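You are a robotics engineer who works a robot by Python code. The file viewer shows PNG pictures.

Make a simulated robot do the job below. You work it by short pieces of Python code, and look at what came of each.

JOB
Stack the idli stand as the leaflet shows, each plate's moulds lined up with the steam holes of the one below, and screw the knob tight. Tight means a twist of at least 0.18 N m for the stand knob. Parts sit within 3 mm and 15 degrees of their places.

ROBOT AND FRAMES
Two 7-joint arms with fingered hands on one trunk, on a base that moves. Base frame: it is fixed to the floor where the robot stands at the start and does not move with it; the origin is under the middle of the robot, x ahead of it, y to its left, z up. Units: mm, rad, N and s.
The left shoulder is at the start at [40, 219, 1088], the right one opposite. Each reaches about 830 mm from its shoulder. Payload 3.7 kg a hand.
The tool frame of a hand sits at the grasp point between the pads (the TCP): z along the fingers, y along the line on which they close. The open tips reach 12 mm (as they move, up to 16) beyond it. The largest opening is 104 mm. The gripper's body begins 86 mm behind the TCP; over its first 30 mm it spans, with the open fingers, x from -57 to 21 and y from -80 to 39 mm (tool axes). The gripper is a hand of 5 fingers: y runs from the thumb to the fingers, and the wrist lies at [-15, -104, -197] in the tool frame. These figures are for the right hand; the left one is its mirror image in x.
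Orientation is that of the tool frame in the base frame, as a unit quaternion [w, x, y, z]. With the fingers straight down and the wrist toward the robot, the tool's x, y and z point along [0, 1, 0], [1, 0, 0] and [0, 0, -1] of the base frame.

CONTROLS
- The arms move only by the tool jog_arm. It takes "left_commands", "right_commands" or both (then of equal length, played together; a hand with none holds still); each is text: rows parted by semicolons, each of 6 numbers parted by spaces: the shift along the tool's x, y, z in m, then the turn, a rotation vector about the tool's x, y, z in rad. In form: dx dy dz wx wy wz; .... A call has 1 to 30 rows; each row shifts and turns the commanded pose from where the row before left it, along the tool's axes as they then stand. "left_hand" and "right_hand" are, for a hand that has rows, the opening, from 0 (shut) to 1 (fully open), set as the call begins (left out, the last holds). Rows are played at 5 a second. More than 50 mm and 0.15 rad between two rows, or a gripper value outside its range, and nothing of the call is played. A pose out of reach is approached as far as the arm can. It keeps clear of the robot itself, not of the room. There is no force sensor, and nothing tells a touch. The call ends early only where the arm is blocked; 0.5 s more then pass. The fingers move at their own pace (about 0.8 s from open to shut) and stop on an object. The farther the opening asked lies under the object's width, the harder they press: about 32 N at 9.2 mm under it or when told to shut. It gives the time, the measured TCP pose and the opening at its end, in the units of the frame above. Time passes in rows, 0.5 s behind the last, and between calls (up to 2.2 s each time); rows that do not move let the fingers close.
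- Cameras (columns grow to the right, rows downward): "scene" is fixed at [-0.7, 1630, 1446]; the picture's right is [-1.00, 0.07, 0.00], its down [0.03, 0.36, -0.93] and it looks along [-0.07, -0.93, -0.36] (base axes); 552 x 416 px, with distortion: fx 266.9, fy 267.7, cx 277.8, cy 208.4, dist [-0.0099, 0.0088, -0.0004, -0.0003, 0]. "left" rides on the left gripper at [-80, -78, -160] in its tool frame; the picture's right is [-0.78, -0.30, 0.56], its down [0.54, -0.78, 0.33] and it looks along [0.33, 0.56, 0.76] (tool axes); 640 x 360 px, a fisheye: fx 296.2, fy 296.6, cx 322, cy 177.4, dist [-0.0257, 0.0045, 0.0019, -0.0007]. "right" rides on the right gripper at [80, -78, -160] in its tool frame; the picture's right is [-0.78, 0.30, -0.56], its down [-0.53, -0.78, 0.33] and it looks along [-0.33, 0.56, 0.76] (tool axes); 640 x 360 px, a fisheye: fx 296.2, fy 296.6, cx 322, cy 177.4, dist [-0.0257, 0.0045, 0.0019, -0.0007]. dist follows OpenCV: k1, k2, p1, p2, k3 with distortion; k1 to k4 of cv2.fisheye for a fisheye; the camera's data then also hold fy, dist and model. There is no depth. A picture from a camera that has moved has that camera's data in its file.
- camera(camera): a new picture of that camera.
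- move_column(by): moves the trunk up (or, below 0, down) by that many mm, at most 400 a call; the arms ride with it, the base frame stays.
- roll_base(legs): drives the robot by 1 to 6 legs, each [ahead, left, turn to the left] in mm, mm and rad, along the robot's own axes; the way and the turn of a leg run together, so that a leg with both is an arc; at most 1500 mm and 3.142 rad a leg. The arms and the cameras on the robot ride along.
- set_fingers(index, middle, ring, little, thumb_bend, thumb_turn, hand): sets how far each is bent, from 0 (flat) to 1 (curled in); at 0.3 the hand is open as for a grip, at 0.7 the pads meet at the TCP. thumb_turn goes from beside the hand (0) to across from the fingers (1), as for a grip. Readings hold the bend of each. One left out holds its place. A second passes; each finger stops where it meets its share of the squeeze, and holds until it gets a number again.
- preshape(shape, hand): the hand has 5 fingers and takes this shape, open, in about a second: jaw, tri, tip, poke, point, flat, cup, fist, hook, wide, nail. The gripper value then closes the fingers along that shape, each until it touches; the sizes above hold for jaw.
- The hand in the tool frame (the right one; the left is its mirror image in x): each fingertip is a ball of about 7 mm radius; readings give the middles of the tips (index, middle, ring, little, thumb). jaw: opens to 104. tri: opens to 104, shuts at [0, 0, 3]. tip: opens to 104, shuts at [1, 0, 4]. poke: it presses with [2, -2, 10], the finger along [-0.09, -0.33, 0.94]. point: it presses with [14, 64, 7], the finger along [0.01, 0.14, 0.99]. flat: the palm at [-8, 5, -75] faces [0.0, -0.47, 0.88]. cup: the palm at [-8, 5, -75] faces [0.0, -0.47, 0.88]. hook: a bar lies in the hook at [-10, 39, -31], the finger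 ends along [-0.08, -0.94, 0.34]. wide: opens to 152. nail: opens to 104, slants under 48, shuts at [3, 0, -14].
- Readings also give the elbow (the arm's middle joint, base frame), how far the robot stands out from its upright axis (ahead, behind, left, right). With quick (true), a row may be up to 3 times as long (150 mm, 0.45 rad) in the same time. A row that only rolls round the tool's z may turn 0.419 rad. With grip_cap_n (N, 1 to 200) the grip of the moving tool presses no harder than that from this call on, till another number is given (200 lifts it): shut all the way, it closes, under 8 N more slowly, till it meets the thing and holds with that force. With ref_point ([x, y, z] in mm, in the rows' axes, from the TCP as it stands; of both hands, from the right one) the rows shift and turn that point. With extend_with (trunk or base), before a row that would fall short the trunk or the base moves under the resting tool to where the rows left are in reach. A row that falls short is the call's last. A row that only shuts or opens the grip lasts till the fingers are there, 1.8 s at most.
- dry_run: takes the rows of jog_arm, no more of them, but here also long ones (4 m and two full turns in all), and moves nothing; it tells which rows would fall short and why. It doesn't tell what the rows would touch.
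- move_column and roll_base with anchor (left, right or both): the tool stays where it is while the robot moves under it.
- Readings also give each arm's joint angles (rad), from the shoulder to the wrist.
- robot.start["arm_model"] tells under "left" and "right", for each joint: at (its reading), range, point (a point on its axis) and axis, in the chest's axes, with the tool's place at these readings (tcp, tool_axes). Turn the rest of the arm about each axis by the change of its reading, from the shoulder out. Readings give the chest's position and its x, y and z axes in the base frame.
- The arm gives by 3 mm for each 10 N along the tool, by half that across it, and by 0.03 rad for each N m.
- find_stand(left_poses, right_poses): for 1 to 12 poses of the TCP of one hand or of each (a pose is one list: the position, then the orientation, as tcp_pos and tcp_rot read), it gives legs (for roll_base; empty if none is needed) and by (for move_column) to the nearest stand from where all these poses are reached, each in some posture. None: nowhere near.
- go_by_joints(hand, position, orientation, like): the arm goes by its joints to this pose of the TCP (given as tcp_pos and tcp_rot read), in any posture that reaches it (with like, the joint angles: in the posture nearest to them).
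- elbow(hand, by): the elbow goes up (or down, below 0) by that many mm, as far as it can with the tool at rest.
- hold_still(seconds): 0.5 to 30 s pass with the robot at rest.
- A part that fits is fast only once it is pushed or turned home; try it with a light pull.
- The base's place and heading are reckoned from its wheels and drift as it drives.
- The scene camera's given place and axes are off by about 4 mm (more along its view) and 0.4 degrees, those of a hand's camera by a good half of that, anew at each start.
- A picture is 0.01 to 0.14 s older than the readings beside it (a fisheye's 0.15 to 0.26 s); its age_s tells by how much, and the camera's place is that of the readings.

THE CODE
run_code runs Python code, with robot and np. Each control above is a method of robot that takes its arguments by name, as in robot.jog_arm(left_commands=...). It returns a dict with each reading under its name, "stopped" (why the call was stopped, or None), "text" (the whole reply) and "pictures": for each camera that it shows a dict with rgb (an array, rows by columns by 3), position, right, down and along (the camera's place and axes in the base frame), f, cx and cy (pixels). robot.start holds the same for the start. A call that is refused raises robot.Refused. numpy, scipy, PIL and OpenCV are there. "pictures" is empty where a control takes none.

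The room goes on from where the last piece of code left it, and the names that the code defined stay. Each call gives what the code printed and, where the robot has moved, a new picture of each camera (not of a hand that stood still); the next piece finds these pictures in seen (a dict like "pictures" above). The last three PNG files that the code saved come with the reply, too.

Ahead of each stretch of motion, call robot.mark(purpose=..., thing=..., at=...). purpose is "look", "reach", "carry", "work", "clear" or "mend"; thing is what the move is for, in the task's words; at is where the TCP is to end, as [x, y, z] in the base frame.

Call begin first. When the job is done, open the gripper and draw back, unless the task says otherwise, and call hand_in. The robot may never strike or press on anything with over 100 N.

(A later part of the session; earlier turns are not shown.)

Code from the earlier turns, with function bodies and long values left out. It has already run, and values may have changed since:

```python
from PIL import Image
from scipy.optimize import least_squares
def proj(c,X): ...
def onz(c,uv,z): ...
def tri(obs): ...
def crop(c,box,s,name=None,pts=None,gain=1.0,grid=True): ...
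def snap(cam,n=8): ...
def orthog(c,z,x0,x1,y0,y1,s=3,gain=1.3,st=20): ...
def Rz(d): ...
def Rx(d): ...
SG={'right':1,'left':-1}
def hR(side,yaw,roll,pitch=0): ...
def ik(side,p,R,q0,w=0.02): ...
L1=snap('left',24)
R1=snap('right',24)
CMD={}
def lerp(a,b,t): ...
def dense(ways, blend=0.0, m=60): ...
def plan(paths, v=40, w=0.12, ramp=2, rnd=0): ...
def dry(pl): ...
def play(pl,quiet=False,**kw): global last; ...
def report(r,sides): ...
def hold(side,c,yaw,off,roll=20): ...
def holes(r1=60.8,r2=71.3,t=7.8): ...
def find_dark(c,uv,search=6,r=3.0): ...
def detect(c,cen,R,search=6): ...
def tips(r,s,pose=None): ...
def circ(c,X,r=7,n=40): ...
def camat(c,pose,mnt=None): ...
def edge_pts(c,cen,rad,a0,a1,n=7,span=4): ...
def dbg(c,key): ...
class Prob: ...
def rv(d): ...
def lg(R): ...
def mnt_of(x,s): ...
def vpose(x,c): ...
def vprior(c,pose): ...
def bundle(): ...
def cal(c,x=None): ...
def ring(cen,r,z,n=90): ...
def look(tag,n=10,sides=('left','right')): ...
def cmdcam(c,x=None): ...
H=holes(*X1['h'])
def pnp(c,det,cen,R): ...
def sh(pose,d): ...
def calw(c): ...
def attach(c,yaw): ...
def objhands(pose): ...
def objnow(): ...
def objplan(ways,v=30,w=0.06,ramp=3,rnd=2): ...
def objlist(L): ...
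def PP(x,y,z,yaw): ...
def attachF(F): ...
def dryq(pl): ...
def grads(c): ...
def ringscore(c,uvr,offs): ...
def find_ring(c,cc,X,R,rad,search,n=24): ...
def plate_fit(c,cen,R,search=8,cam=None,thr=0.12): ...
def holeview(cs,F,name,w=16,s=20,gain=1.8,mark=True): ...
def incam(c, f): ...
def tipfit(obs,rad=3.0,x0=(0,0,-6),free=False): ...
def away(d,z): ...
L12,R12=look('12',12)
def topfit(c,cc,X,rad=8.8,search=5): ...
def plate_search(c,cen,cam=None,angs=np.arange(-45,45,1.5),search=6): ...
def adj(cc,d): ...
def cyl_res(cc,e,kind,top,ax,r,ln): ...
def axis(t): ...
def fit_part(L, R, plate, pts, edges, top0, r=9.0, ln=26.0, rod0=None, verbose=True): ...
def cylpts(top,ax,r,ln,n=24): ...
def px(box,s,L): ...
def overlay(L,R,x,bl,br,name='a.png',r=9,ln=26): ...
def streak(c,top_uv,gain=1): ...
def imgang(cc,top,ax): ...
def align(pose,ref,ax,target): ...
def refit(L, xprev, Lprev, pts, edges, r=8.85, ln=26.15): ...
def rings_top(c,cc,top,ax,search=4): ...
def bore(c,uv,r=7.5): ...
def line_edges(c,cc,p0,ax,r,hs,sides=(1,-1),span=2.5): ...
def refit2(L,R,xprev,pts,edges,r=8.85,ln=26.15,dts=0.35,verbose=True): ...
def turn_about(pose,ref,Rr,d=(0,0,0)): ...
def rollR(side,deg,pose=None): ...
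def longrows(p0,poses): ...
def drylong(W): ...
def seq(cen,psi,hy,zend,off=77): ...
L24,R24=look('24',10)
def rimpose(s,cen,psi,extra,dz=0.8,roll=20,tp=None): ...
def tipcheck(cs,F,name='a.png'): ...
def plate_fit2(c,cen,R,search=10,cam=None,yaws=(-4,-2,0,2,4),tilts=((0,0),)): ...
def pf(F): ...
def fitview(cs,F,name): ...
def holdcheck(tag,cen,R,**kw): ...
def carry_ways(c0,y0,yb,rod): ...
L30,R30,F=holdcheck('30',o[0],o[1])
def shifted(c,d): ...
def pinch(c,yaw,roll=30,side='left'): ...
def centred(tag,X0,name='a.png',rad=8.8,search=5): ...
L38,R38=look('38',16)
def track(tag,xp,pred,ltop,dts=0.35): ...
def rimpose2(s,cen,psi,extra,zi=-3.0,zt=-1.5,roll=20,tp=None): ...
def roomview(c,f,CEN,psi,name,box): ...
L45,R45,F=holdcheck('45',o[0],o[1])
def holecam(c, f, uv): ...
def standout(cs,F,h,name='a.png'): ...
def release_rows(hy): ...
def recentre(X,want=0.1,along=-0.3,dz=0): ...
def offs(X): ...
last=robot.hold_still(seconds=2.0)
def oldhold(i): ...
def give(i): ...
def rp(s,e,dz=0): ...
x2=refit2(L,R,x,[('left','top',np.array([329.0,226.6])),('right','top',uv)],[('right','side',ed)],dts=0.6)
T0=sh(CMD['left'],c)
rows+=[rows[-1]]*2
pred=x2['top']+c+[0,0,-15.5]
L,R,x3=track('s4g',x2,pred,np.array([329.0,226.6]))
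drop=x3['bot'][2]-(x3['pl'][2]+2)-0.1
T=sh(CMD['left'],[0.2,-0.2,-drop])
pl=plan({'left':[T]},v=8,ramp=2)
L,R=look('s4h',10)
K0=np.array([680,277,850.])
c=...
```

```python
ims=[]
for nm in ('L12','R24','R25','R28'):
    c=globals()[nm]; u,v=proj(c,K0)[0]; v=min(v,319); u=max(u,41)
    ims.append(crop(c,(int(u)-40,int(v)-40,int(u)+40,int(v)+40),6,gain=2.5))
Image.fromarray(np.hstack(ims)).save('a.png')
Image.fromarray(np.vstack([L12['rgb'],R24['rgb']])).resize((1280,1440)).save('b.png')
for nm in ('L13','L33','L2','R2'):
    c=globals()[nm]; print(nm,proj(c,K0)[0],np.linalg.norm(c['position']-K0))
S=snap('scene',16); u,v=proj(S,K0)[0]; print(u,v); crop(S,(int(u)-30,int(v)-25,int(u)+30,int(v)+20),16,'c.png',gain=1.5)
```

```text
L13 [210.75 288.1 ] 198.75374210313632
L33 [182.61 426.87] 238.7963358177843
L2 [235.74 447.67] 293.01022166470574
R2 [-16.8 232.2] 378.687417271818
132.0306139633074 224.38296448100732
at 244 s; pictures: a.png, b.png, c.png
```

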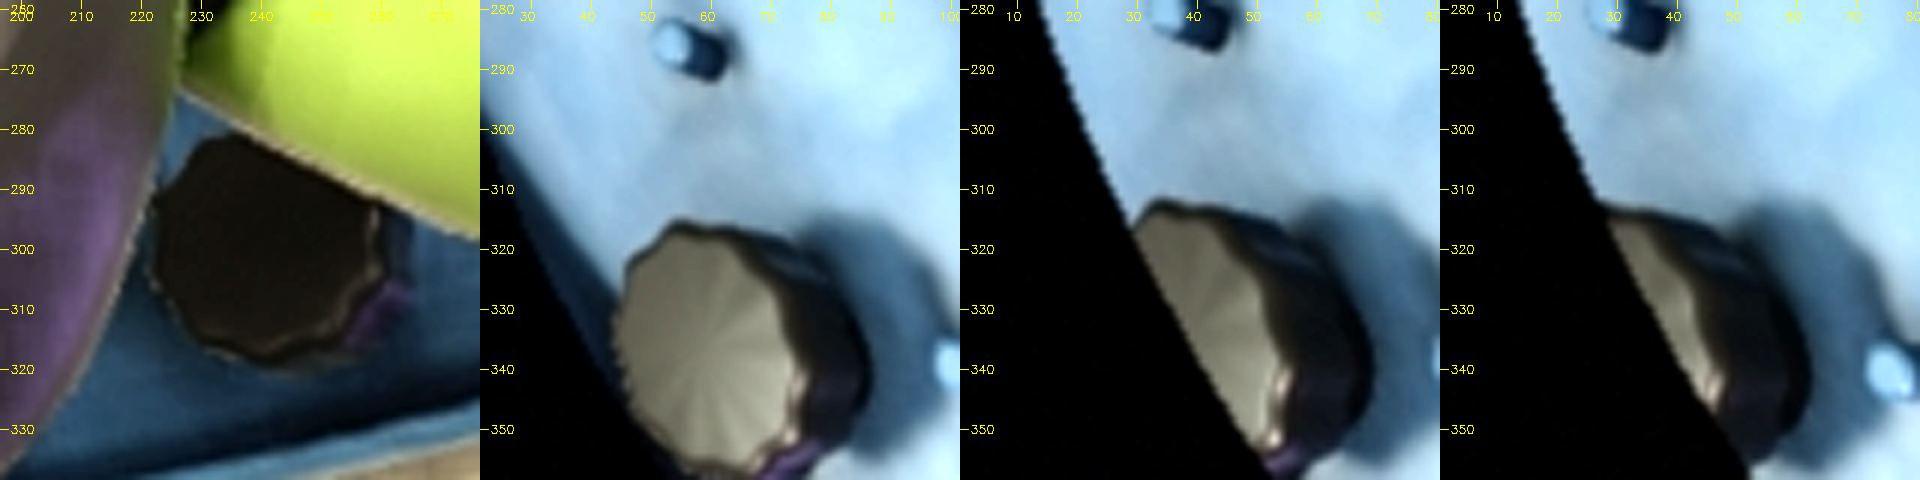

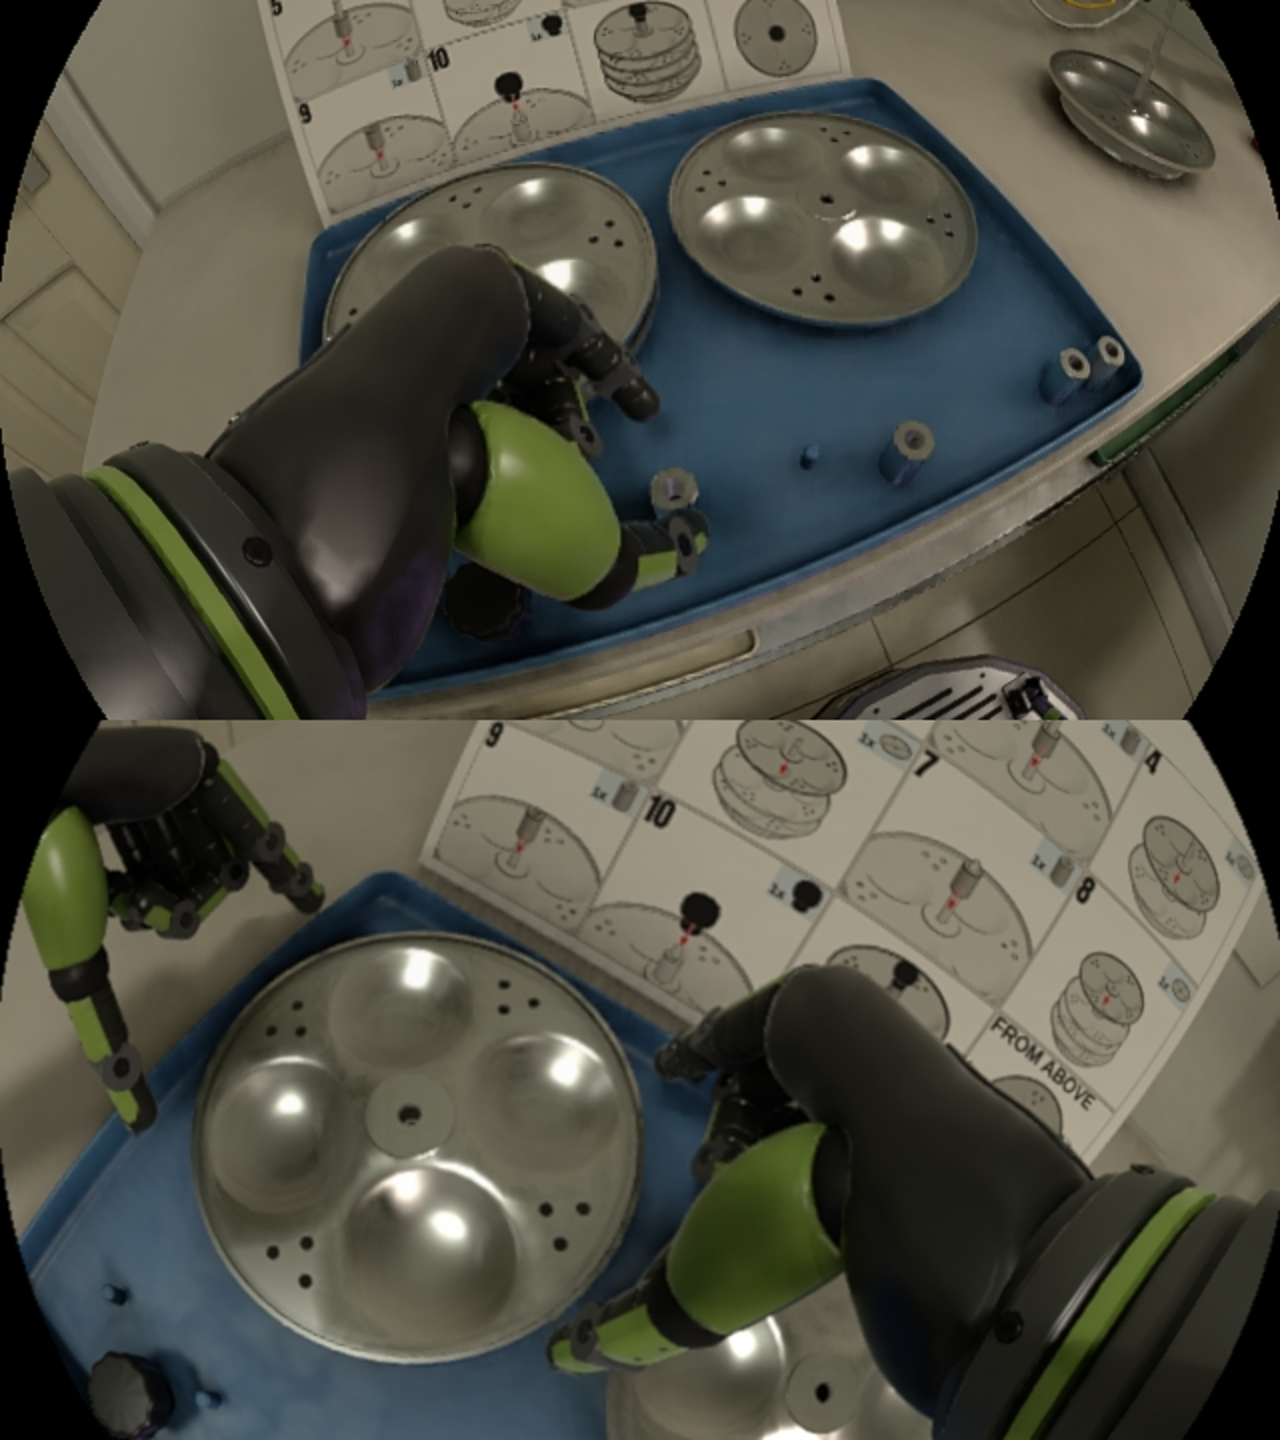

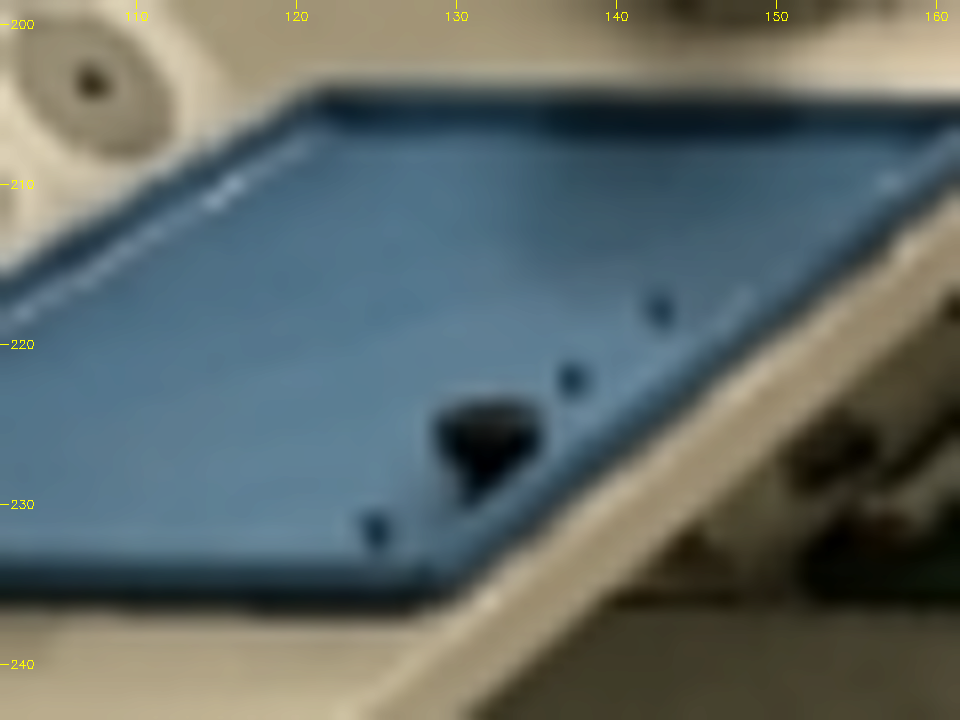

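```python
print(tri([(cmdcam(L12),(240.5,298.5)),(cmdcam(R24),(60,338))]))
Image.fromarray(np.vstack([np.hstack([L1['rgb'],R1['rgb']]),np.hstack([L45['rgb'],R45['rgb']]),np.hstack([L38['rgb'],R30['rgb']])])).resize((1920,1620)).save('a.png')
crop(S,(60,90,260,250),5,'b.png',gain=1.5)
```

```text
(array([676.46, 273.43, 852.05]), [[-1.4, -0.1], [0.9, 1.1]])
at 244 s; pictures: a.png, b.png
```

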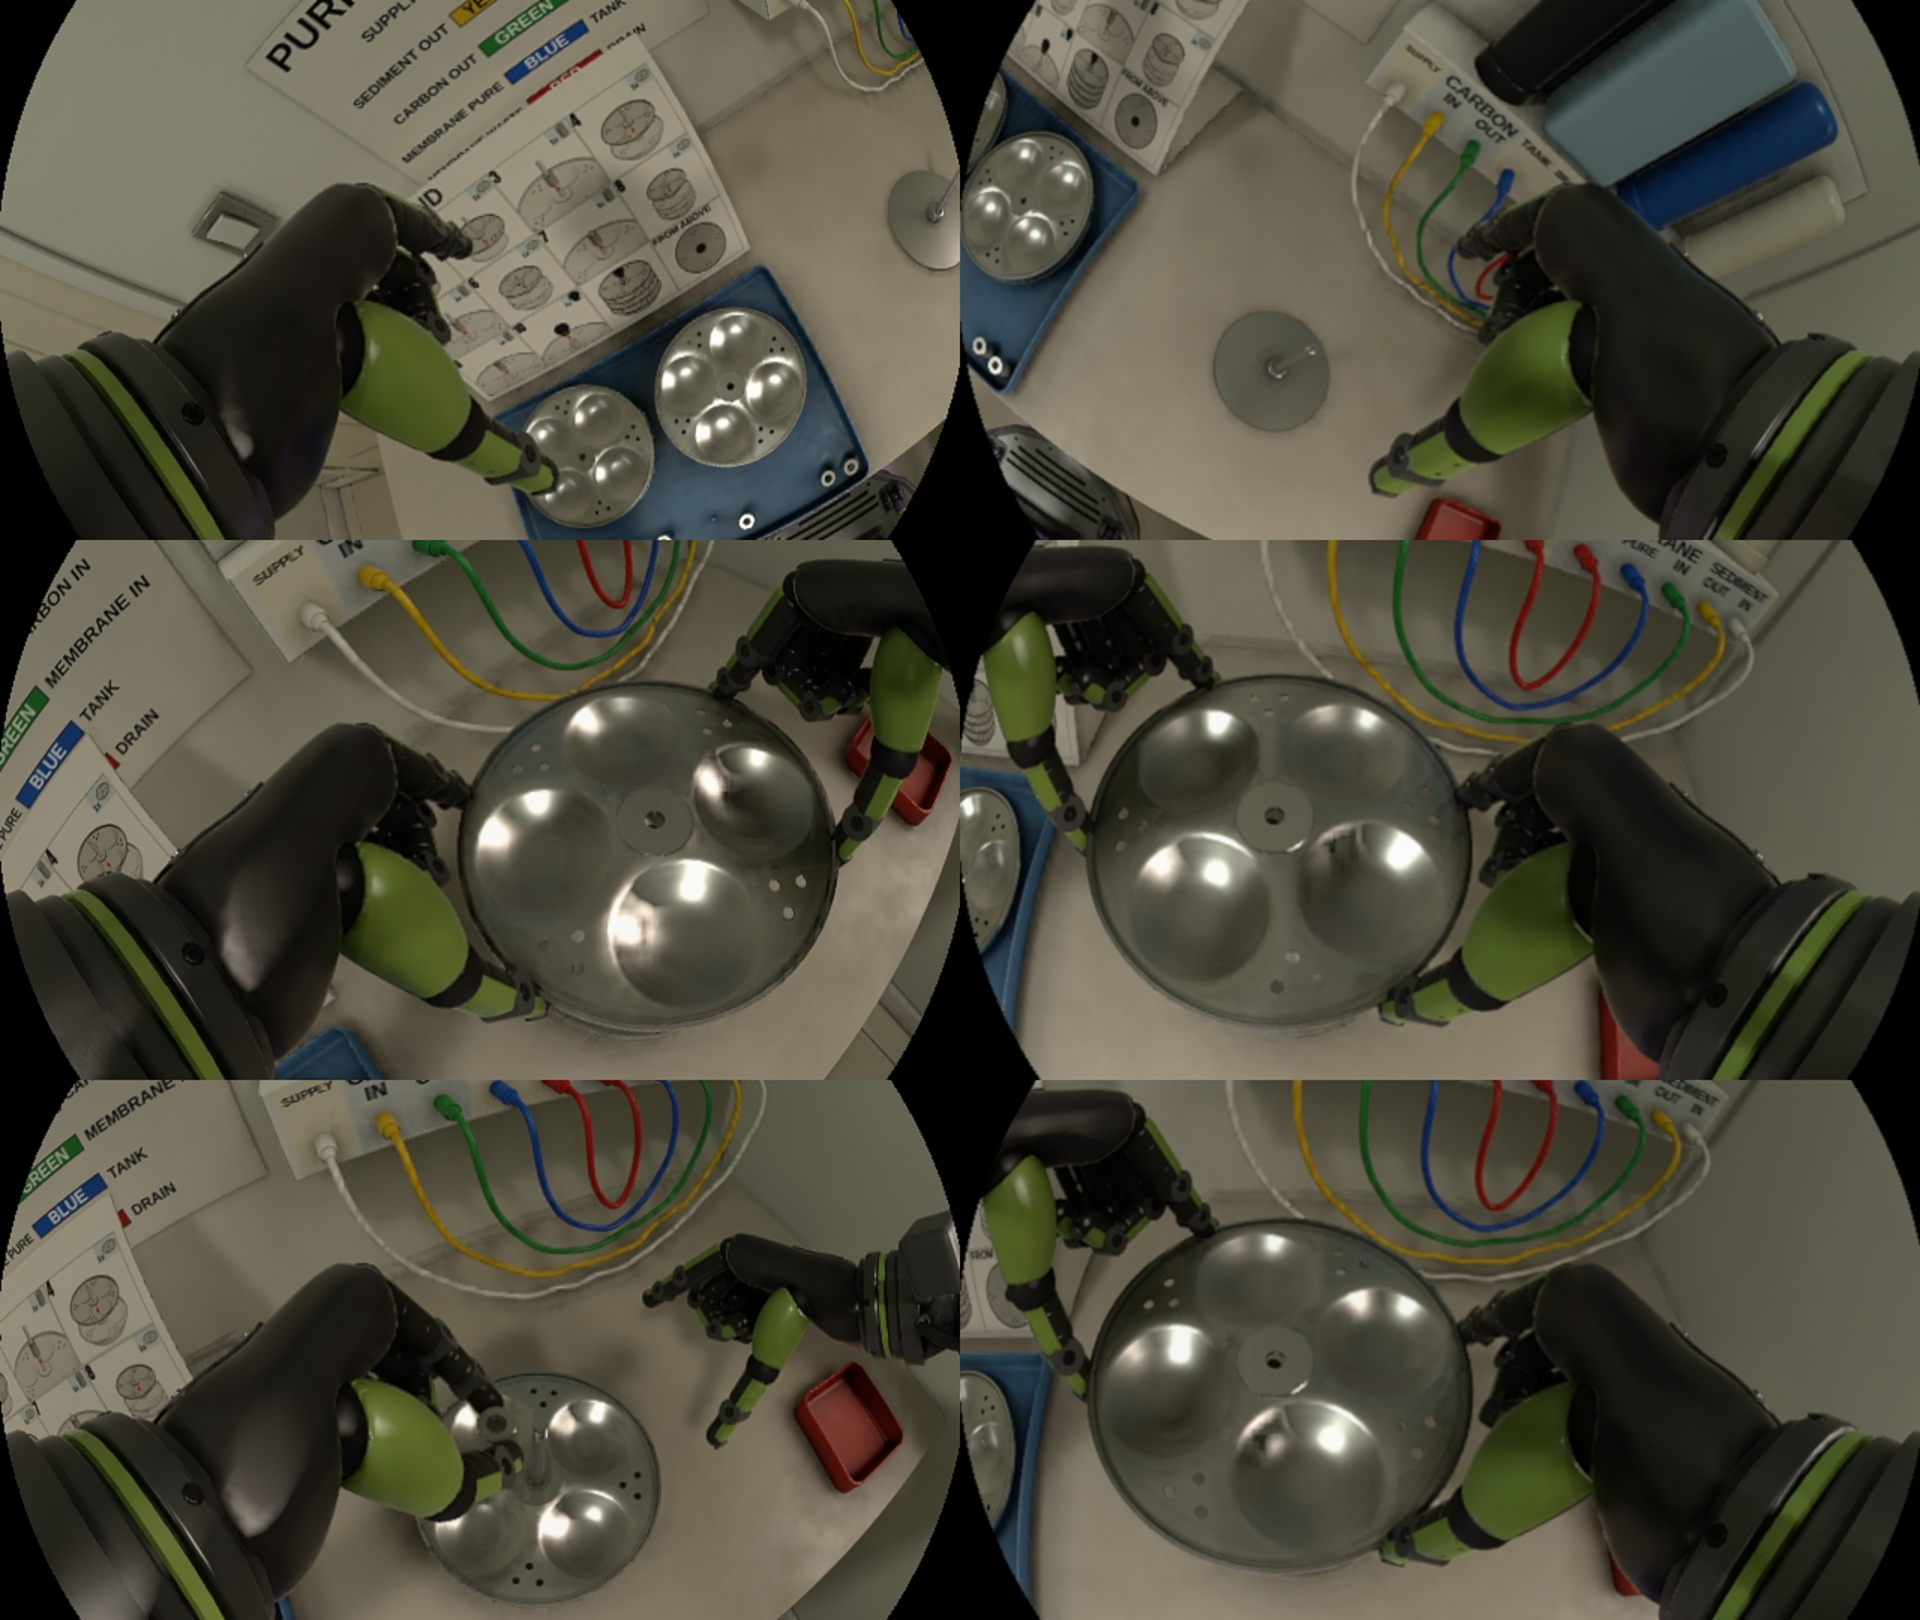

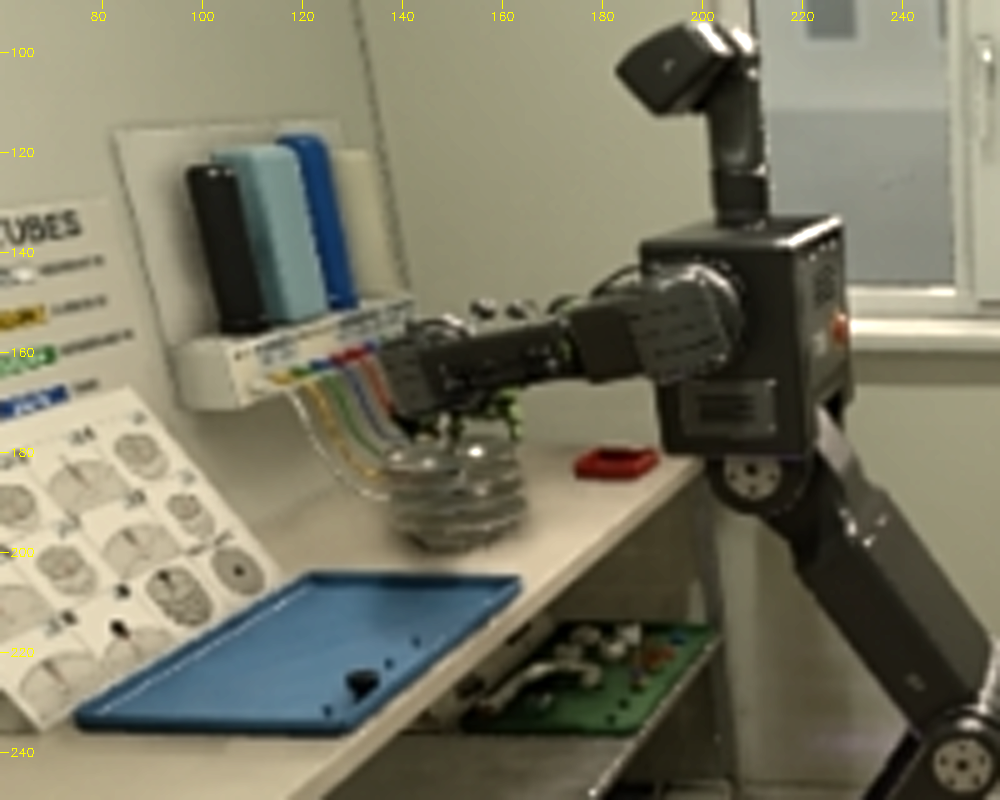

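```python
print('yellow plug',tri([(R1,(315.3,82)),(L38,(258,30)),(L45,(248,24.7))]))
print('white plug R',tri([(R45,(518.7,58.7)),(R30,(488,34.7))]))
print('green',tri([(R1,(339,102)),(L38,(298,18))]))
def tochest(p,R,ch=None,hd=None):
    ch=np.array(last['chest position']) if ch is None else np.array(ch,float); A=np.array(last['chest axes']).T if hd is None else Rz(hd)
    return A.T@(p-ch),A.T@R
def sweep(side,P,yaws,q0,ch=None,hd=None,roll=0):
    q=np.array(q0); out=[]
    for y in yaws:
        p,Rm=tochest(np.array(P,float),hR(side,y,roll),ch,hd); q,e,er,mg,pts=ik(side,p,Rm,q)
        out.append((y,q.copy(),e,er,mg,pts))
    return out
q0=last['right_joint angles']
for ys in (np.arange(0,181,20),np.arange(0,-181,-20)):
    for y,q,e,er,mg,pts in sweep('right',[776,-306,1000],ys,q0): print(y,q.round(2),'%.1f %.1f m%.2f'%(e,er,mg),pts[3].round(0))
print('knob')
for y,q,e,er,mg,pts in sweep('right',[677,274,848],[30,50,70,82,100],[1.2,0.4,-1.6,1.6,-2.6,1.0,-1.4]): print(y,q.round(2),'%.1f %.1f m%.2f'%(e,er,mg),pts[3].round(0))
```

```text
yellow plug (array([1006.31, -337.06, 1043.37]), [[0.2, 0.5], [0.4, 0.5], [-1.3, -0.2]])
white plug R (array([-711.92, 1689.71, 1744.15]), [[-593.1, 357.1], [-486.4, 419.4]])
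green (array([ 993.9 , -381.44, 1047.01]), [[0.1, 0.2], [-0.4, -0.0]])
0 [ 1.59  1.   -1.63  1.77 -2.01  1.03 -2.35] 0.0 0.0 m0.65 [ 227. -474.    4.]
20 [ 1.55  1.02 -1.58  1.67 -1.73  0.92 -2.91] 0.0 0.0 m0.09 [ 221. -478.   -3.]
40 [ 2.04  0.93 -2.28  1.76 -1.57  0.55 -3.  ] 16.8 11.6 m0.00 [ 223. -463.   81.]
60 [ 2.19  0.83 -2.57  1.85 -1.73  0.29 -3.  ] 34.2 23.7 m0.00 [ 228. -444.  118.]
80 [ 2.15  0.83 -2.57  1.9  -2.02  0.21 -3.  ] 52.4 34.7 m0.00 [ 233. -445.  109.]
100 [ 1.5   0.32 -2.57  0.03 -2.86 -1.93 -2.02] 15.3 17.0 m0.00 [ 340. -308.  -37.]
120 [ 1.49  0.31 -2.57  0.03 -2.86 -2.01 -2.25] 11.5 22.7 m0.00 [ 341. -303.  -39.]
140 [ 1.48  0.29 -2.57  0.05 -2.86 -2.01 -2.49] 24.7 32.1 m0.00 [ 342. -300.  -42.]
160 [ 1.5   0.3  -2.57  0.11 -2.86 -2.01 -2.73] 34.8 43.5 m0.00 [ 342. -302.  -37.]
180 [ 1.49  0.3  -2.57  0.11 -2.86 -2.01 -3.  ] 44.6 55.4 m0.00 [ 342. -301.  -39.]
0 [ 1.59  1.   -1.63  1.77 -2.01  1.03 -2.35] 0.0 0.0 m0.65 [ 227. -474.    4.]
-20 [ 1.63  0.92 -1.69  1.8  -2.16  1.24 -1.9 ] 0.0 0.0 m0.70 [ 245. -459.   12.]
-40 [ 1.73  0.8  -1.83  1.76 -2.14  1.41 -1.52] 0.0 0.0 m0.59 [ 269. -433.   35.]
-60 [ 1.82  0.66 -1.96  1.66 -2.01  1.54 -1.19] 0.0 0.0 m0.46 [ 293. -399.   59.]
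-80 [ 1.86  0.53 -2.06  1.5  -1.81  1.64 -0.93] 0.0 0.0 m0.37 [ 311. -362.   74.]
-100 [ 1.86  0.41 -2.12  1.3  -1.62  1.73 -0.72] 0.0 0.0 m0.28 [ 326. -329.   77.]
-120 [ 1.82  0.32 -2.15  1.07 -1.44  1.83 -0.55] 0.0 0.0 m0.18 [ 337. -301.   67.]
-140 [ 1.76  0.24 -2.15  0.8  -1.3   1.94 -0.39] 0.0 0.0 m0.07 [ 346. -278.   49.]
-160 [ 1.71  0.14 -2.32  0.49 -1.01  2.01 -0.26] 0.0 0.0 m0.00 [ 352. -247.   33.]
-180 [ 1.71  0.12 -2.57  0.38 -0.62  2.01 -0.03] 4.2 1.7 m0.00 [ 353. -245.   29.]
knob
30 [ 1.02 -0.4  -1.57  1.12 -2.66  1.11 -2.13] 8.8 2.5 m0.00 [ 280.  -76. -147.]
50 [ 1.08 -0.4  -1.58  1.03 -2.4   0.93 -2.56] 0.5 0.1 m0.00 [ 288.  -76. -133.]
70 [ 1.28 -0.4  -1.82  0.96 -1.82  0.66 -3.  ] 2.5 0.9 m0.00 [309. -77. -86.]
82 [ 1.43 -0.4  -2.04  1.07 -1.67  0.46 -3.  ] 13.6 7.5 m0.00 [319. -78. -47.]
100 [ 1.56 -0.4  -2.2   1.21 -1.71  0.24 -3.  ] 28.7 17.6 m0.00 [323. -80. -15.]
at 244 s; pictures: none, as the robot has not moved
```

```python
print('table corner at wall',onz(S,np.array([[203,181.5],[160,216],[140,230]]),822.))
def rng(side,P,ch,hd,q0,y0,roll=0,step=8):
    res=[]
    for sg in (1,-1):
        q=np.array(q0); y=y0; ok=None
        while abs(y-y0)<200:
            p,Rm=tochest(np.array(P,float),hR(side,y,roll),ch,hd); q,e,er,mg,pts=ik(side,p,Rm,q)
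            if e>0.5 or er>0.3 or mg<0.04 or q[3]<0.3: break
            ok=y; y+=sg*step
        res.append((ok,q.round(2)))
    return res
P=[776,-306,1000]
for (bx_,by_,hd) in ((253.7,15.7,-7),(225,-185,-7),(215,-280,-7),(225,-185,-25),(225,-185,-35),(240,-100,-35),(215,-260,-25)):
    ch=[bx_+4,by_,1209]; shd=np.array(ch)+Rz(hd)@np.array([37,219,0]); y0=np.degrees(np.arctan2(P[1]-shd[1],P[0]-shd[0]))
    print('left',bx_,by_,hd,'D %.0f'%np.hypot(*(np.array(P)-shd)[:2]),rng('left',P,ch,hd,[1.5,0.3,-1.55,1.4,1.0,-1.0,1.2],round(y0)))
for (bx_,by_,hd) in ((253.7,15.7,-7),(253.7,15.7,8)):
    ch=[bx_+4,by_,1209]
    print('right',hd,rng('right',P,ch,hd,[1.59,1.,-1.63,1.77,-2.01,1.03,-2.35],-10))
    print('right flipped',hd,rng('right',P,ch,hd,[1.59,1.,-1.63,1.77,1.13,-1.03,0.79],-10))
    for y,q,e,er,mg,pts in sweep('right',[677,274,848],[50,70,82,100],[1.08,-0.4,-1.58,1.03,0.74,-0.93,0.58],ch,hd): print('  knob',y,q.round(2),'%.1f %.1f m%.2f'%(e,er,mg),pts[3].round(0))
```

```text
table corner at wall [[ 480.72 -664.12  822.  ]
 [ 595.95  101.12  822.  ]
 [ 638.33  290.88  822.  ]]
left 253.7 15.7 -7 D 702 [(None, array([ 1.54, -0.4 , -1.57,  0.65,  1.31, -0.93,  0.38])), (None, array([ 1.54, -0.4 , -1.57,  0.65,  1.31, -0.93,  0.38]))]
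left 225 -185 -7 D 588 [(53, array([ 1.61, -0.37, -1.77,  0.63,  1.23, -1.84,  2.12])), (-123, array([ 1.52, -0.26, -1.19,  0.13,  1.81, -1.68, -1.74]))]
left 215 -280 -7 D 548 [(86, array([ 1.65, -0.23, -1.93,  0.59,  1.55, -1.97,  2.49])), (-138, array([ 1.53, -0.13, -1.34,  0.13,  1.88, -1.89, -2.07]))]
left 225 -185 -25 D 519 [(92, array([ 1.7 , -0.05, -2.06,  0.67,  1.84, -2.  ,  2.8 ])), (-164, array([ 1.53,  0.08, -1.46,  0.35,  1.97, -1.98, -2.19]))]
left 225 -185 -35 D 480 [(92, array([ 1.84,  0.24, -2.21,  1.03,  2.01, -1.89,  2.97])), (-188, array([ 1.6 ,  0.37, -1.73,  0.73,  2.13, -1.99, -2.38]))]
left 240 -100 -35 D 524 [(84, array([ 1.69, -0.04, -2.06,  0.61,  1.82, -2.01,  2.76])), (-172, array([ 1.54,  0.03, -1.51,  0.18,  1.99, -2.01, -2.27]))]
left 215 -260 -25 D 488 [(108, array([ 1.83,  0.14, -2.3 ,  0.89,  2.15, -1.89,  3.  ])), (-180, array([ 1.6 ,  0.29, -1.74,  0.65,  2.12, -2.01, -2.42]))]
right -7 [(14, array([ 1.52,  1.01, -1.55,  1.65, -1.69,  0.92, -2.98])), (-138, array([ 1.72,  0.22, -2.13,  0.7 , -1.28,  1.98, -0.35]))]
right flipped -7 [(118, array([ 1.53,  0.34, -1.45,  0.36,  1.97, -1.99, -2.2 ])), (-138, array([ 1.71,  0.22, -2.1 ,  0.7 ,  1.84, -1.99,  2.8 ]))]
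  knob 50 [ 1.07 -0.4  -1.57  1.03  0.74 -0.94  0.57] 0.3 0.1 m0.00 [ 287.  -76. -135.]
  knob 70 [ 1.08 -0.4  -1.51  0.92  1.07 -0.85 -0.02] 0.0 0.0 m0.00 [ 288.  -76. -133.]
  knob 82 [ 1.13 -0.4  -1.57  0.85  1.37 -0.81 -0.37] 3.8 1.0 m0.00 [ 295.  -76. -119.]
  knob 100 [ 1.15 -0.4  -1.57  0.78  1.65 -0.87 -0.85] 14.1 3.9 m0.00 [ 298.  -76. -114.]
right 8 [(22, array([ 2.4 ,  1.36, -2.57,  1.87, -1.59,  0.72, -3.  ])), (-162, array([ 1.81,  0.69, -2.15,  0.98, -1.07,  1.97,  0.16]))]
right flipped 8 [(142, array([ 1.63,  0.82, -1.75,  0.88,  2.13, -1.97, -2.36])), (-138, array([ 1.93,  0.65, -2.35,  1.17,  1.99, -1.85,  3.  ]))]
  knob 50 [ 1.05 -0.1  -1.48  1.31  0.61 -1.07  0.76] 0.0 0.0 m0.30 [ 312. -168. -152.]
  knob 70 [ 1.07 -0.07 -1.44  1.24  0.9  -0.92  0.25] 0.0 0.0 m0.33 [ 315. -177. -148.]
  knob 82 [ 1.09 -0.08 -1.43  1.16  1.12 -0.89 -0.1 ] 0.0 0.0 m0.32 [ 318. -174. -143.]
  knob 100 [ 1.11 -0.14 -1.4   0.97  1.44 -0.95 -0.65] 0.0 0.0 m0.27 [ 319. -156. -133.]
at 244 s; pictures: none, as the robot has not moved
```

```python
def camfor(side,pose):
    c=dict(L if side=='left' else R); c['cmd']=pose; return cmdcam(c)
for (tp,yw,rl) in (((690,-392,910),-35,45),((690,-395,900),-30,55),((700,-405,905),-25,50),((680,-400,900),-20,55)):
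    pose=(np.array(tp,float),hR('right',yw,rl)); cc=camfor('right',pose)
    tipsw=pose[0]+np.array(last['right_fingertips'])@pose[1].T
    print(tp,yw,rl,'cam',cc['position'].round(0),'rod px',proj(cc,[[776,-306,979],[776,-306,1010],[776,-306,940]]).round(0).tolist(),'tips r',np.hypot(*(tipsw[:,:2]-[776,-306]).T).round(0),'minz',tipsw[:,2].min().round(0))
    print('   holes',proj(cc,np.array([776,-306,939])+H[[0,3,6,9]]@Rz(-35.6).T).round(0).tolist())
    q=last['right_joint angles']
    for t in (0,0.5,1):
        ch=[258-9*t,14-60*t,1209]; hd=-7-41*t
        p,Rm=tochest(pose[0],pose[1],ch,hd); q,e_,er,mg,pts=ik('right',p,Rm,q); print('   ',q.round(2),'%.1f m%.2f'%(e_,mg),'elbow',(np.array(ch)+Rz(hd)@pts[3]).round(0))
ch=[249,-46,1209]
print(rng('left',P,ch,-48,[1.5,0.3,-1.55,1.4,1.0,-1.0,1.2],-48))
for y,q,e_,er,mg,pts in sweep('left',[677,274,848],[-50,-60,-75,-90],[1.3,0.8,-1.6,1.7,1.0,-0.9,0.3]): print('  knob',y,q.round(2),'%.1f %.1f m%.2f'%(e_,er,mg),pts[3].round(0))
print('bin',onz(S,np.array([[280,271.]]),0.))
```

```text
(690, -392, 910) -35 45 cam [ 594. -392. 1078.] rod px [[154.0, 119.0], [134.0, 86.0], [178.0, 155.0]] tips r [123. 162. 179. 190. 144.] minz 908.0
   holes [[217.0, 105.0], [136.0, 149.0], [137.0, 220.0], [240.0, 166.0]]
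    [-0.03  1.35 -0.38  1.89 -2.3   0.32 -1.67] 0.0 m0.56 elbow [ 247. -515. 1133.]
    [ 0.88  0.87 -1.18  1.68 -2.21  0.51 -1.87] 0.0 m0.65 elbow [ 233. -512. 1078.]
    [ 1.21  0.35 -1.58  1.36 -1.99  0.4  -1.97] 0.0 m0.76 elbow [ 234. -493. 1103.]
(690, -395, 900) -30 55 cam [ 580. -428. 1056.] rod px [[159.0, 122.0], [137.0, 93.0], [186.0, 155.0]] tips r [121. 168. 184. 194. 149.] minz 898.0
   holes [[225.0, 108.0], [154.0, 153.0], [145.0, 216.0], [235.0, 162.0]]
    [ 1.02  1.44 -1.67  1.72 -2.2  -0.17 -1.57] 0.0 m0.66 elbow [ 281. -523. 1176.]
    [ 1.42  0.85 -2.06  1.52 -2.06 -0.13 -1.59] 0.0 m0.51 elbow [ 276. -529. 1168.]
    [ 0.94  0.3  -1.18  1.19 -1.53  0.52 -2.73] 0.0 m0.27 elbow [ 225. -460. 1034.]
(700, -405, 905) -25 50 cam [ 599. -435. 1068.] rod px [[156.0, 119.0], [135.0, 88.0], [181.0, 154.0]] tips r [123. 167. 184. 195. 149.] minz 903.0
   holes [[226.0, 106.0], [150.0, 143.0], [136.0, 213.0], [230.0, 171.0]]
    [-0.01  1.19 -0.24  1.65 -1.32  0.45 -2.82] 0.0 m0.18 elbow [ 252. -500. 1086.]
    [ 0.79  0.78 -0.97  1.43 -1.54  0.56 -2.7 ] 0.0 m0.30 elbow [ 246. -496. 1051.]
    [ 0.99  0.23 -1.13  1.06 -1.5   0.67 -2.88] 0.0 m0.12 elbow [ 250. -455. 1046.]
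(680, -400, 900) -20 55 cam [ 578. -452. 1056.] rod px [[178.0, 99.0], [158.0, 71.0], [201.0, 132.0]] tips r [119. 177. 193. 203. 169.] minz 898.0
   holes [[245.0, 90.0], [174.0, 126.0], [156.0, 185.0], [243.0, 144.0]]
    [-0.07  0.77  0.23  1.58 -1.52  0.94 -2.98] 0.0 m0.02 elbow [ 246. -430.  984.]
    [ 0.56  0.65 -0.56  1.38 -1.51  0.82 -2.94] 0.0 m0.06 elbow [ 237. -460. 1000.]
    [ 0.85  0.2  -0.86  1.06 -1.57  0.86 -3.  ] 2.8 m0.00 elbow [ 241. -433. 1012.]
[(88, array([ 1.71,  0.15, -2.12,  0.67,  1.95, -2.01,  2.93])), (-184, array([ 1.54,  0.29, -1.55,  0.45,  2.03, -2.  , -2.25]))]
  knob -50 [ 0.59  1.4  -1.07  1.98  1.4  -0.57 -0.26] 0.0 0.0 m0.53 [ 86. 529. -54.]
  knob -60 [ 0.36  1.33 -0.76  1.91  1.58 -0.72 -0.61] 0.0 0.0 m0.60 [ 83. 524. -78.]
  knob -75 [ 0.3   1.21 -0.58  1.81  1.7  -0.99 -0.96] 0.0 0.0 m0.71 [  90.  513. -112.]
  knob -90 [ 0.46  1.16 -0.69  1.7   1.79 -1.16 -1.24] 0.0 0.0 m0.81 [ 113.  505. -117.]
bin [[-179.37 -474.15    0.  ]]
at 244 s; pictures: none, as the robot has not moved
```

```python
KN=np.array([676.5,273.5,852.])
WATCH=(np.array([688,-393,907.]),hR('right',-37,41))
L0=CMD['left']
rel=[sh(L0,d) for d in ([0,0,-.5],[0,1,0],[2,14,8],[5,42,24])]
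HVK=(KN+[0,0,32],hR('left',-75,0))
save=dict(CMD); CMD['left']=rel[-1]
WL=[(np.array([770,-120,1003.]),hR('left',-26,24)),(np.array([715,140,975.]),hR('left',-56,9)),sh(HVK,[2,-6,35]),HVK]
WR=[(np.array([752,-432,928.]),hR('right',-23,33)),(np.array([710,-413,914.]),hR('right',-32,38)),lerp((np.array([710,-413,914.]),hR('right',-32,38)),WATCH,0.85),WATCH]
pl=plan({'left':WL,'right':WR},v=46,ramp=3,rnd=1)
CMD.update(save)
full={'left':rel+pl['left'][1:]+[HVK],'right':[CMD['right']]*4+pl['right'][1:]+[WATCH]}
tr=np.array(last['right_fingertips'])
for a_,b_ in zip(full['left'],full['right']): print(a_[0].round(0),b_[0].round(0),np.hypot(*((b_[0]+tr@b_[1].T)[:,:2]-[776,-306]).T).min().round(0))
print(dryq(full))
```

```text
[ 776. -303.  963.] [ 775. -432.  935.] 119.0
[ 776. -302.  964.] [ 775. -432.  935.] 119.0
[ 778. -289.  972.] [ 775. -432.  935.] 119.0
[ 781. -261.  988.] [ 775. -432.  935.] 119.0
[ 778. -225.  992.] [ 769. -432.  933.] 122.0
[ 776. -191.  995.] [ 764. -432.  932.] 124.0
[ 772. -149.  999.] [ 757. -432.  929.] 126.0
[ 766. -105. 1000.] [ 750. -430.  927.] 129.0
[757. -60. 997.] [ 742. -428.  925.] 130.0
[748. -16. 992.] [ 735. -424.  922.] 131.0
[739.  28. 987.] [ 728. -421.  920.] 132.0
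[729.  72. 982.] [ 721. -418.  918.] 134.0
[720. 116. 976.] [ 714. -414.  915.] 137.0
[709. 158. 965.] [ 707. -410.  913.] 135.0
[698. 199. 949.] [ 701. -405.  911.] 132.0
[688. 236. 932.] [ 696. -400.  910.] 130.0
[680. 261. 915.] [ 692. -396.  908.] 128.0
[677. 271. 898.] [ 689. -394.  907.] 127.0
[676. 274. 884.] [ 688. -393.  907.] 127.0
[676. 274. 884.] [ 688. -393.  907.] 127.0
every row is in reach
at 246 s; pictures: scene
```

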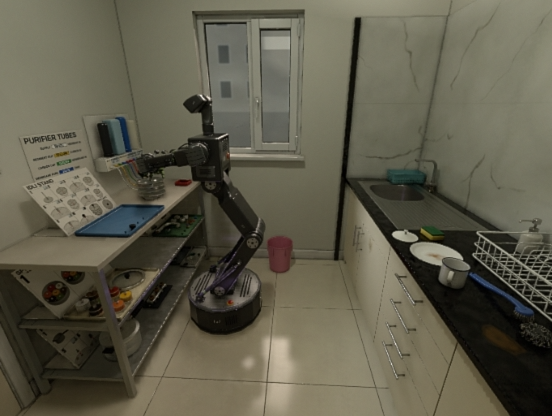

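```python
robot.mark(purpose='clear',thing='spacer',at=[781,-261,988])
r=play({'left':full['left'][:4]},left_hand=0.95,grip_cap_n=200,quiet=True)
robot.mark(purpose='reach',thing='knob',at=[677,274,850])
r=play({s:full[s][4:] for s in SG})
last=robot.preshape(shape='tri',hand='left')
print(last['text'])
L,R=look('k1',12)
u,v=proj(cmdcam(L),KN)[0]; print(u,v)
crop(L,(int(u)-55,int(v)-55,int(u)+55,int(v)+55),9,'a.png',gain=2.5,pts=proj(cmdcam(L),ring(KN,16,KN[2],20)))
crop(R,(60,40,300,260),4,'b.png',gain=1.8,pts=proj(cmdcam(R),[[776,-306,979.4]]))
Image.fromarray(L['rgb']).resize((1280,720)).save('c.png')
```

```text
right cmd [ 688. -393.  907.] read-cmd [-0.5 -0.6  0.9] w 96.0 q [0.84, 1.487, -1.361, 1.929, -2.705, 0.314, -1.138]
left cmd [676.5 273.5 884. ] read-cmd [ 1.5 -0.4 -1.3] w 90.9 q [1.152, 1.381, -1.522, 1.874, 1.929, -0.794, -0.965]
clock 256.0 chest [256.6, 18.1, 1208.7]
clock: 256.9
left_tcp_pos: [678.1, 273.1, 882.7]
left_tcp_rot: [0.0, 0.991, 0.131, 0.0]
left_grip_width: 97.0
left_shape: tri
left_bend: [0.3, 0.33, 0.95, 0.96, 0.34, 0.97]
left_fingertips: [[-9.4, 59.1, 3.3], [9.2, 54.4, 3.4], [25.5, -7.6, -54.9], [36.4, -8.2, -61.3], [-0.7, -58.8, 0.9]]
left_joint angles: [1.152, 1.381, -1.522, 1.874, 1.929, -0.794, -0.965]
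left_elbow: [429.7, 529.4, 1177.2]
right_tcp_pos: [687.4, -393.7, 907.9]
right_tcp_rot: [-0.157, 0.837, 0.42, 0.314]
right_grip_width: 96.0
right_shape: tip
right_bend: [0.32, 0.93, 0.95, 0.96, 0.33, 0.97]
right_fingertips: [[0.0, 56.4, 2.8], [-9.0, -4.1, -47.5], [-24.4, -7.8, -56.1], [-35.8, -7.7, -60.9], [0.1, -60.3, 1.3]]
right_joint angles: [0.84, 1.487, -1.361, 1.929, -2.705, 0.314, -1.138]
right_elbow: [266.6, -519.9, 1181.6]
trunk travel left (down, up): [-446.0, 26.0]
robot x, y, heading: [253.7, 15.7, -0.123]
stands out: [539.0, 311.0, 591.0, 597.0]
chest position: [256.6, 18.1, 1208.7]
chest axes: [[0.993, -0.1181, -0.0011], [0.1181, 0.993, 0.0002], [0.0011, -0.0003, 1.0]]
351.25500622063754 237.88053455126988
at 258 s; pictures: scene, right, left, a.png, b.png, c.png
```

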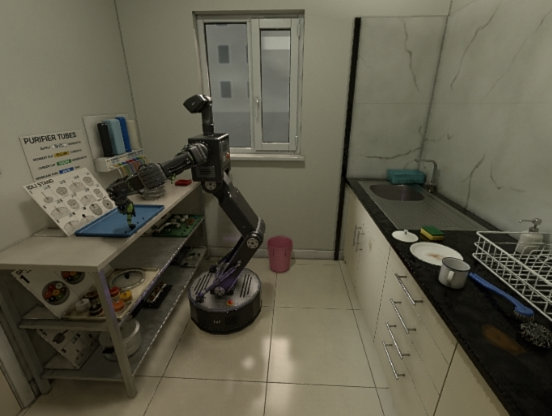

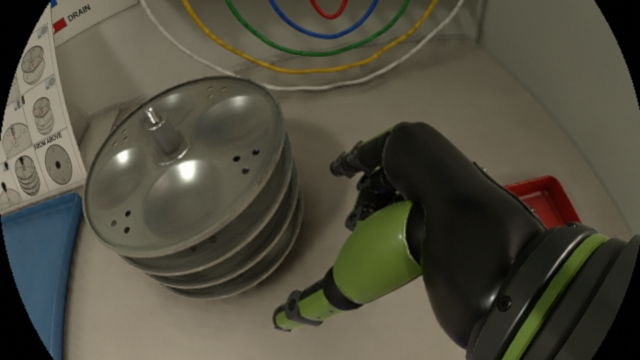

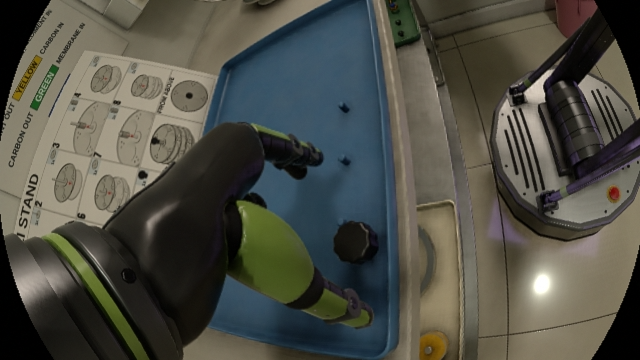

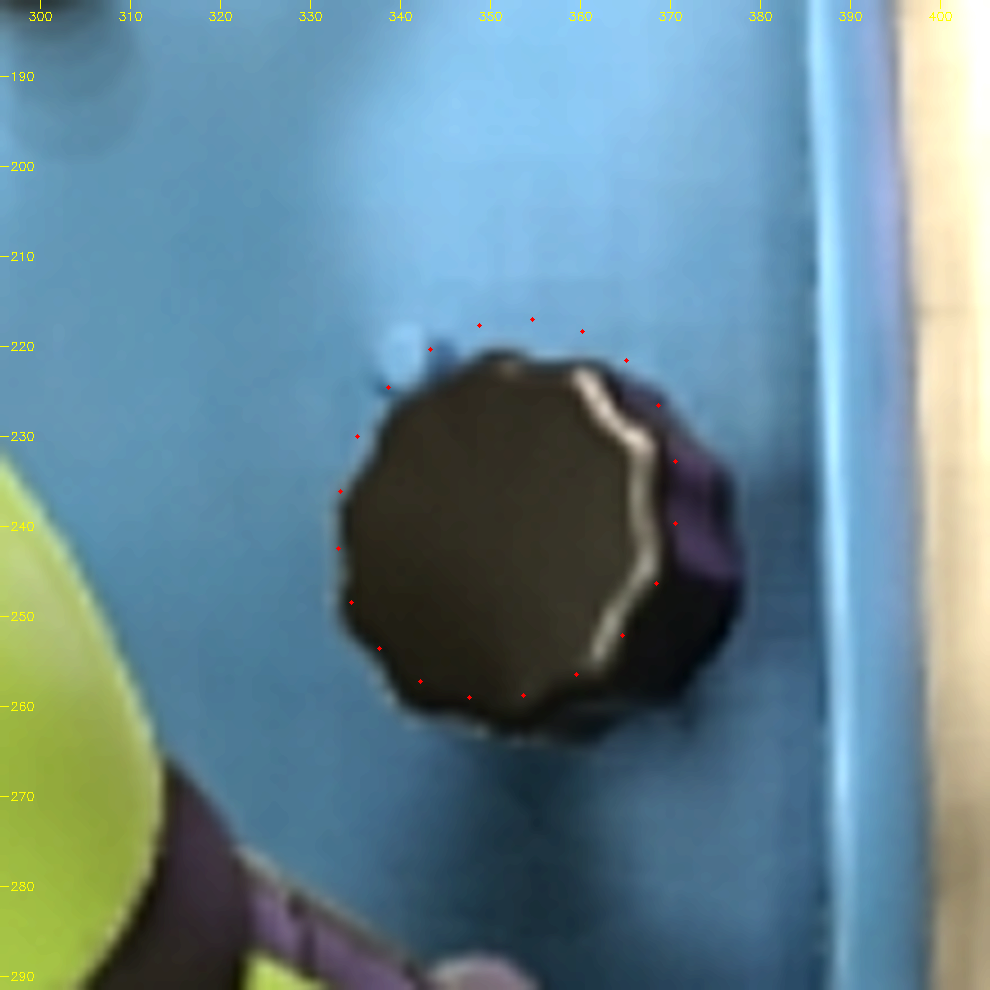

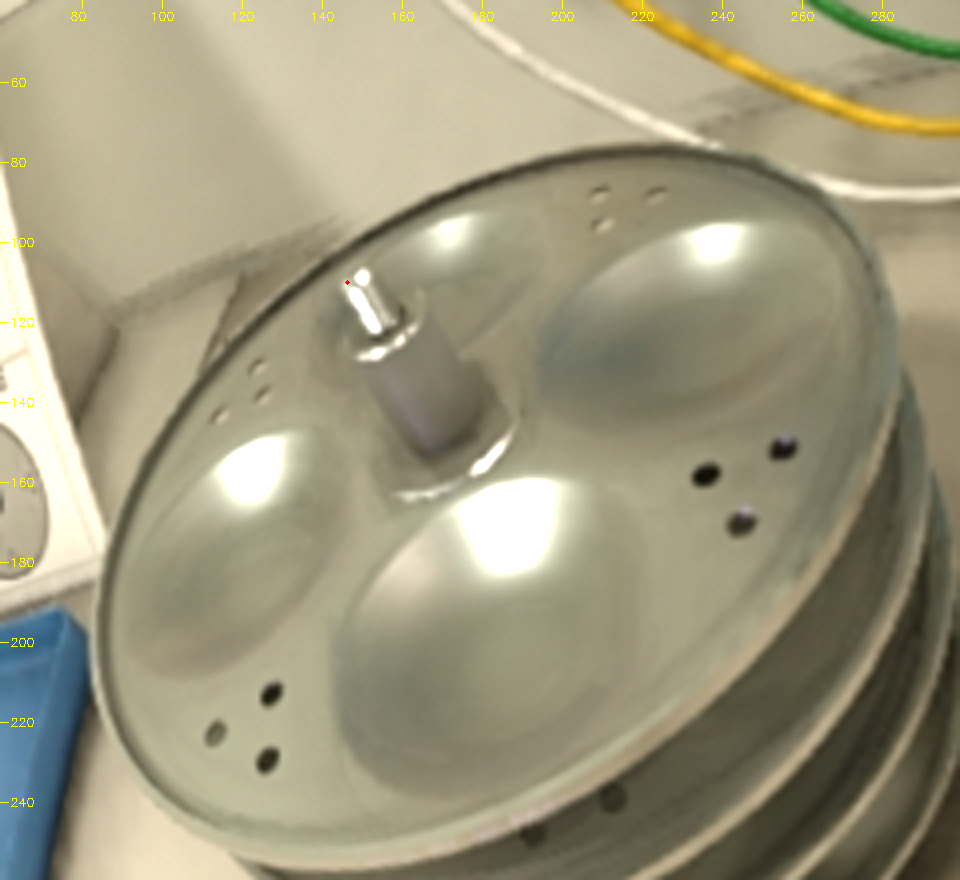

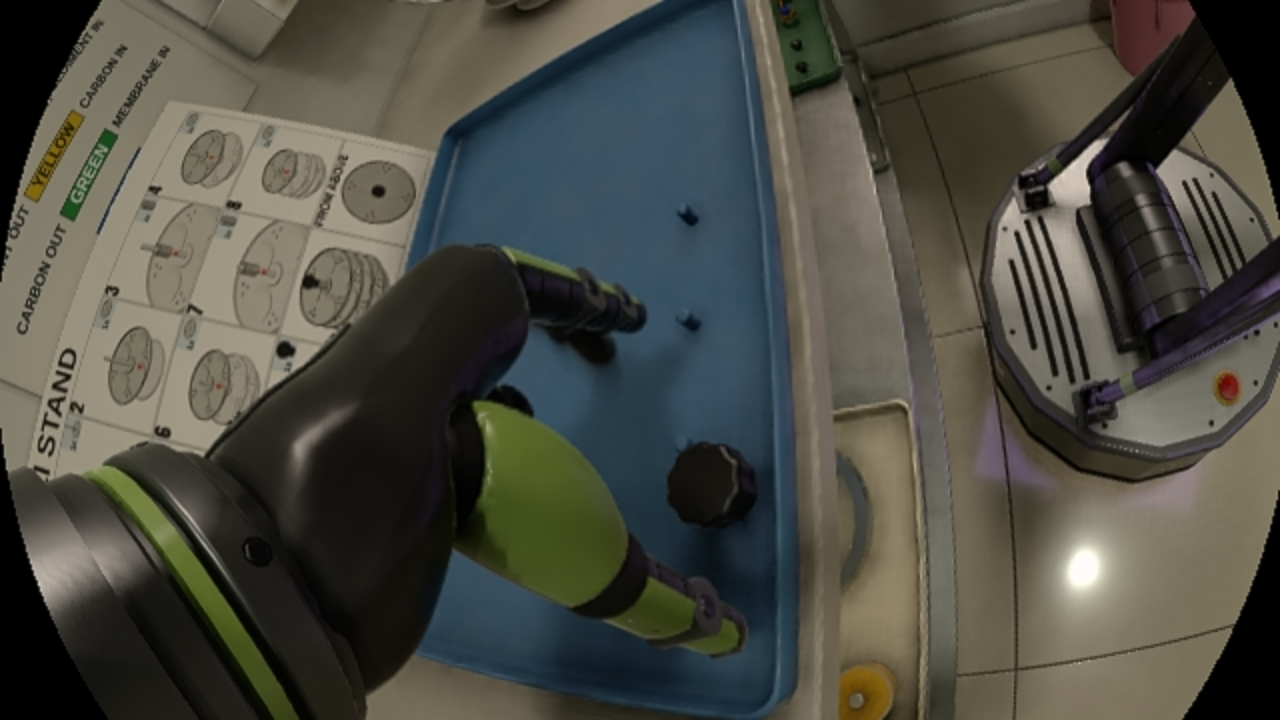

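```python
bK=(296,182,406,292); cc=cmdcam(L); LK1=L
lob=px(bK,9,[(505,351),(592,364),(652,435),(659,565),(603,665),(500,728),(408,714),(338,615),(339,520),(393,402)])
for z in (849,852,855):
    Q=onz(cc,lob,z)[:,:2]; o_=least_squares(lambda x:np.hypot(*(Q-x[:2]).T)-x[2],[676,274,16]); print(z,o_.x,np.abs(o_.fun).max(), np.sort(np.degrees(np.arctan2(*(Q-o_.x[:2]).T[::-1]))).round(0))
uvc=proj(cc,np.r_[o_.x[:2],855])[0]; print(uvc)
print(tri([(cc,uvc),(cmdcam(L12),(240.5,298.5))]),tri([(cc,uvc),(cmdcam(R24),(60,338))]),tri([(cc,uvc),(cmdcam(R24),(60,338)),(cmdcam(L12),(240.5,298.5))]))
# wall top inner edge
print(onz(cc,px(bK,9,[(812,100),(822,400),(833,700),(835,900)]),842.))
Image.fromarray(orthog(cc,842.5,630,730,210,340,7,gain=2.2,st=10)).save('a.png')
```

```text
849 [679.14 274.87  16.13] 0.6187981004427421 [-162. -132. -102.  -60.  -18.   13.   54.   85.  123.  158.]
852 [677.6  275.71  15.88] 0.60922084618411 [-162. -132. -102.  -60.  -18.   13.   54.   85.  123.  158.]
855 [676.05 276.54  15.63] 0.5996435381486052 [-162. -132. -102.  -60.  -18.   13.   54.   85.  123.  158.]
[350.31 241.05]
(array([678.68, 274.2 , 847.44]), [[1.4, -0.7], [-1.1, -1.2]]) (array([677.08, 275.17, 851.93]), [[0.6, -0.8], [-0.3, -1.0]]) (array([676.96, 274.38, 851.18]), [[1.1, -1.7], [0.8, -0.2], [-2.3, -0.0]])
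[[647.22 242.86 842.  ]
 [650.93 268.79 842.  ]
 [653.94 293.6  842.  ]
 [656.12 309.74 842.  ]]
at 258 s; pictures: a.png
```

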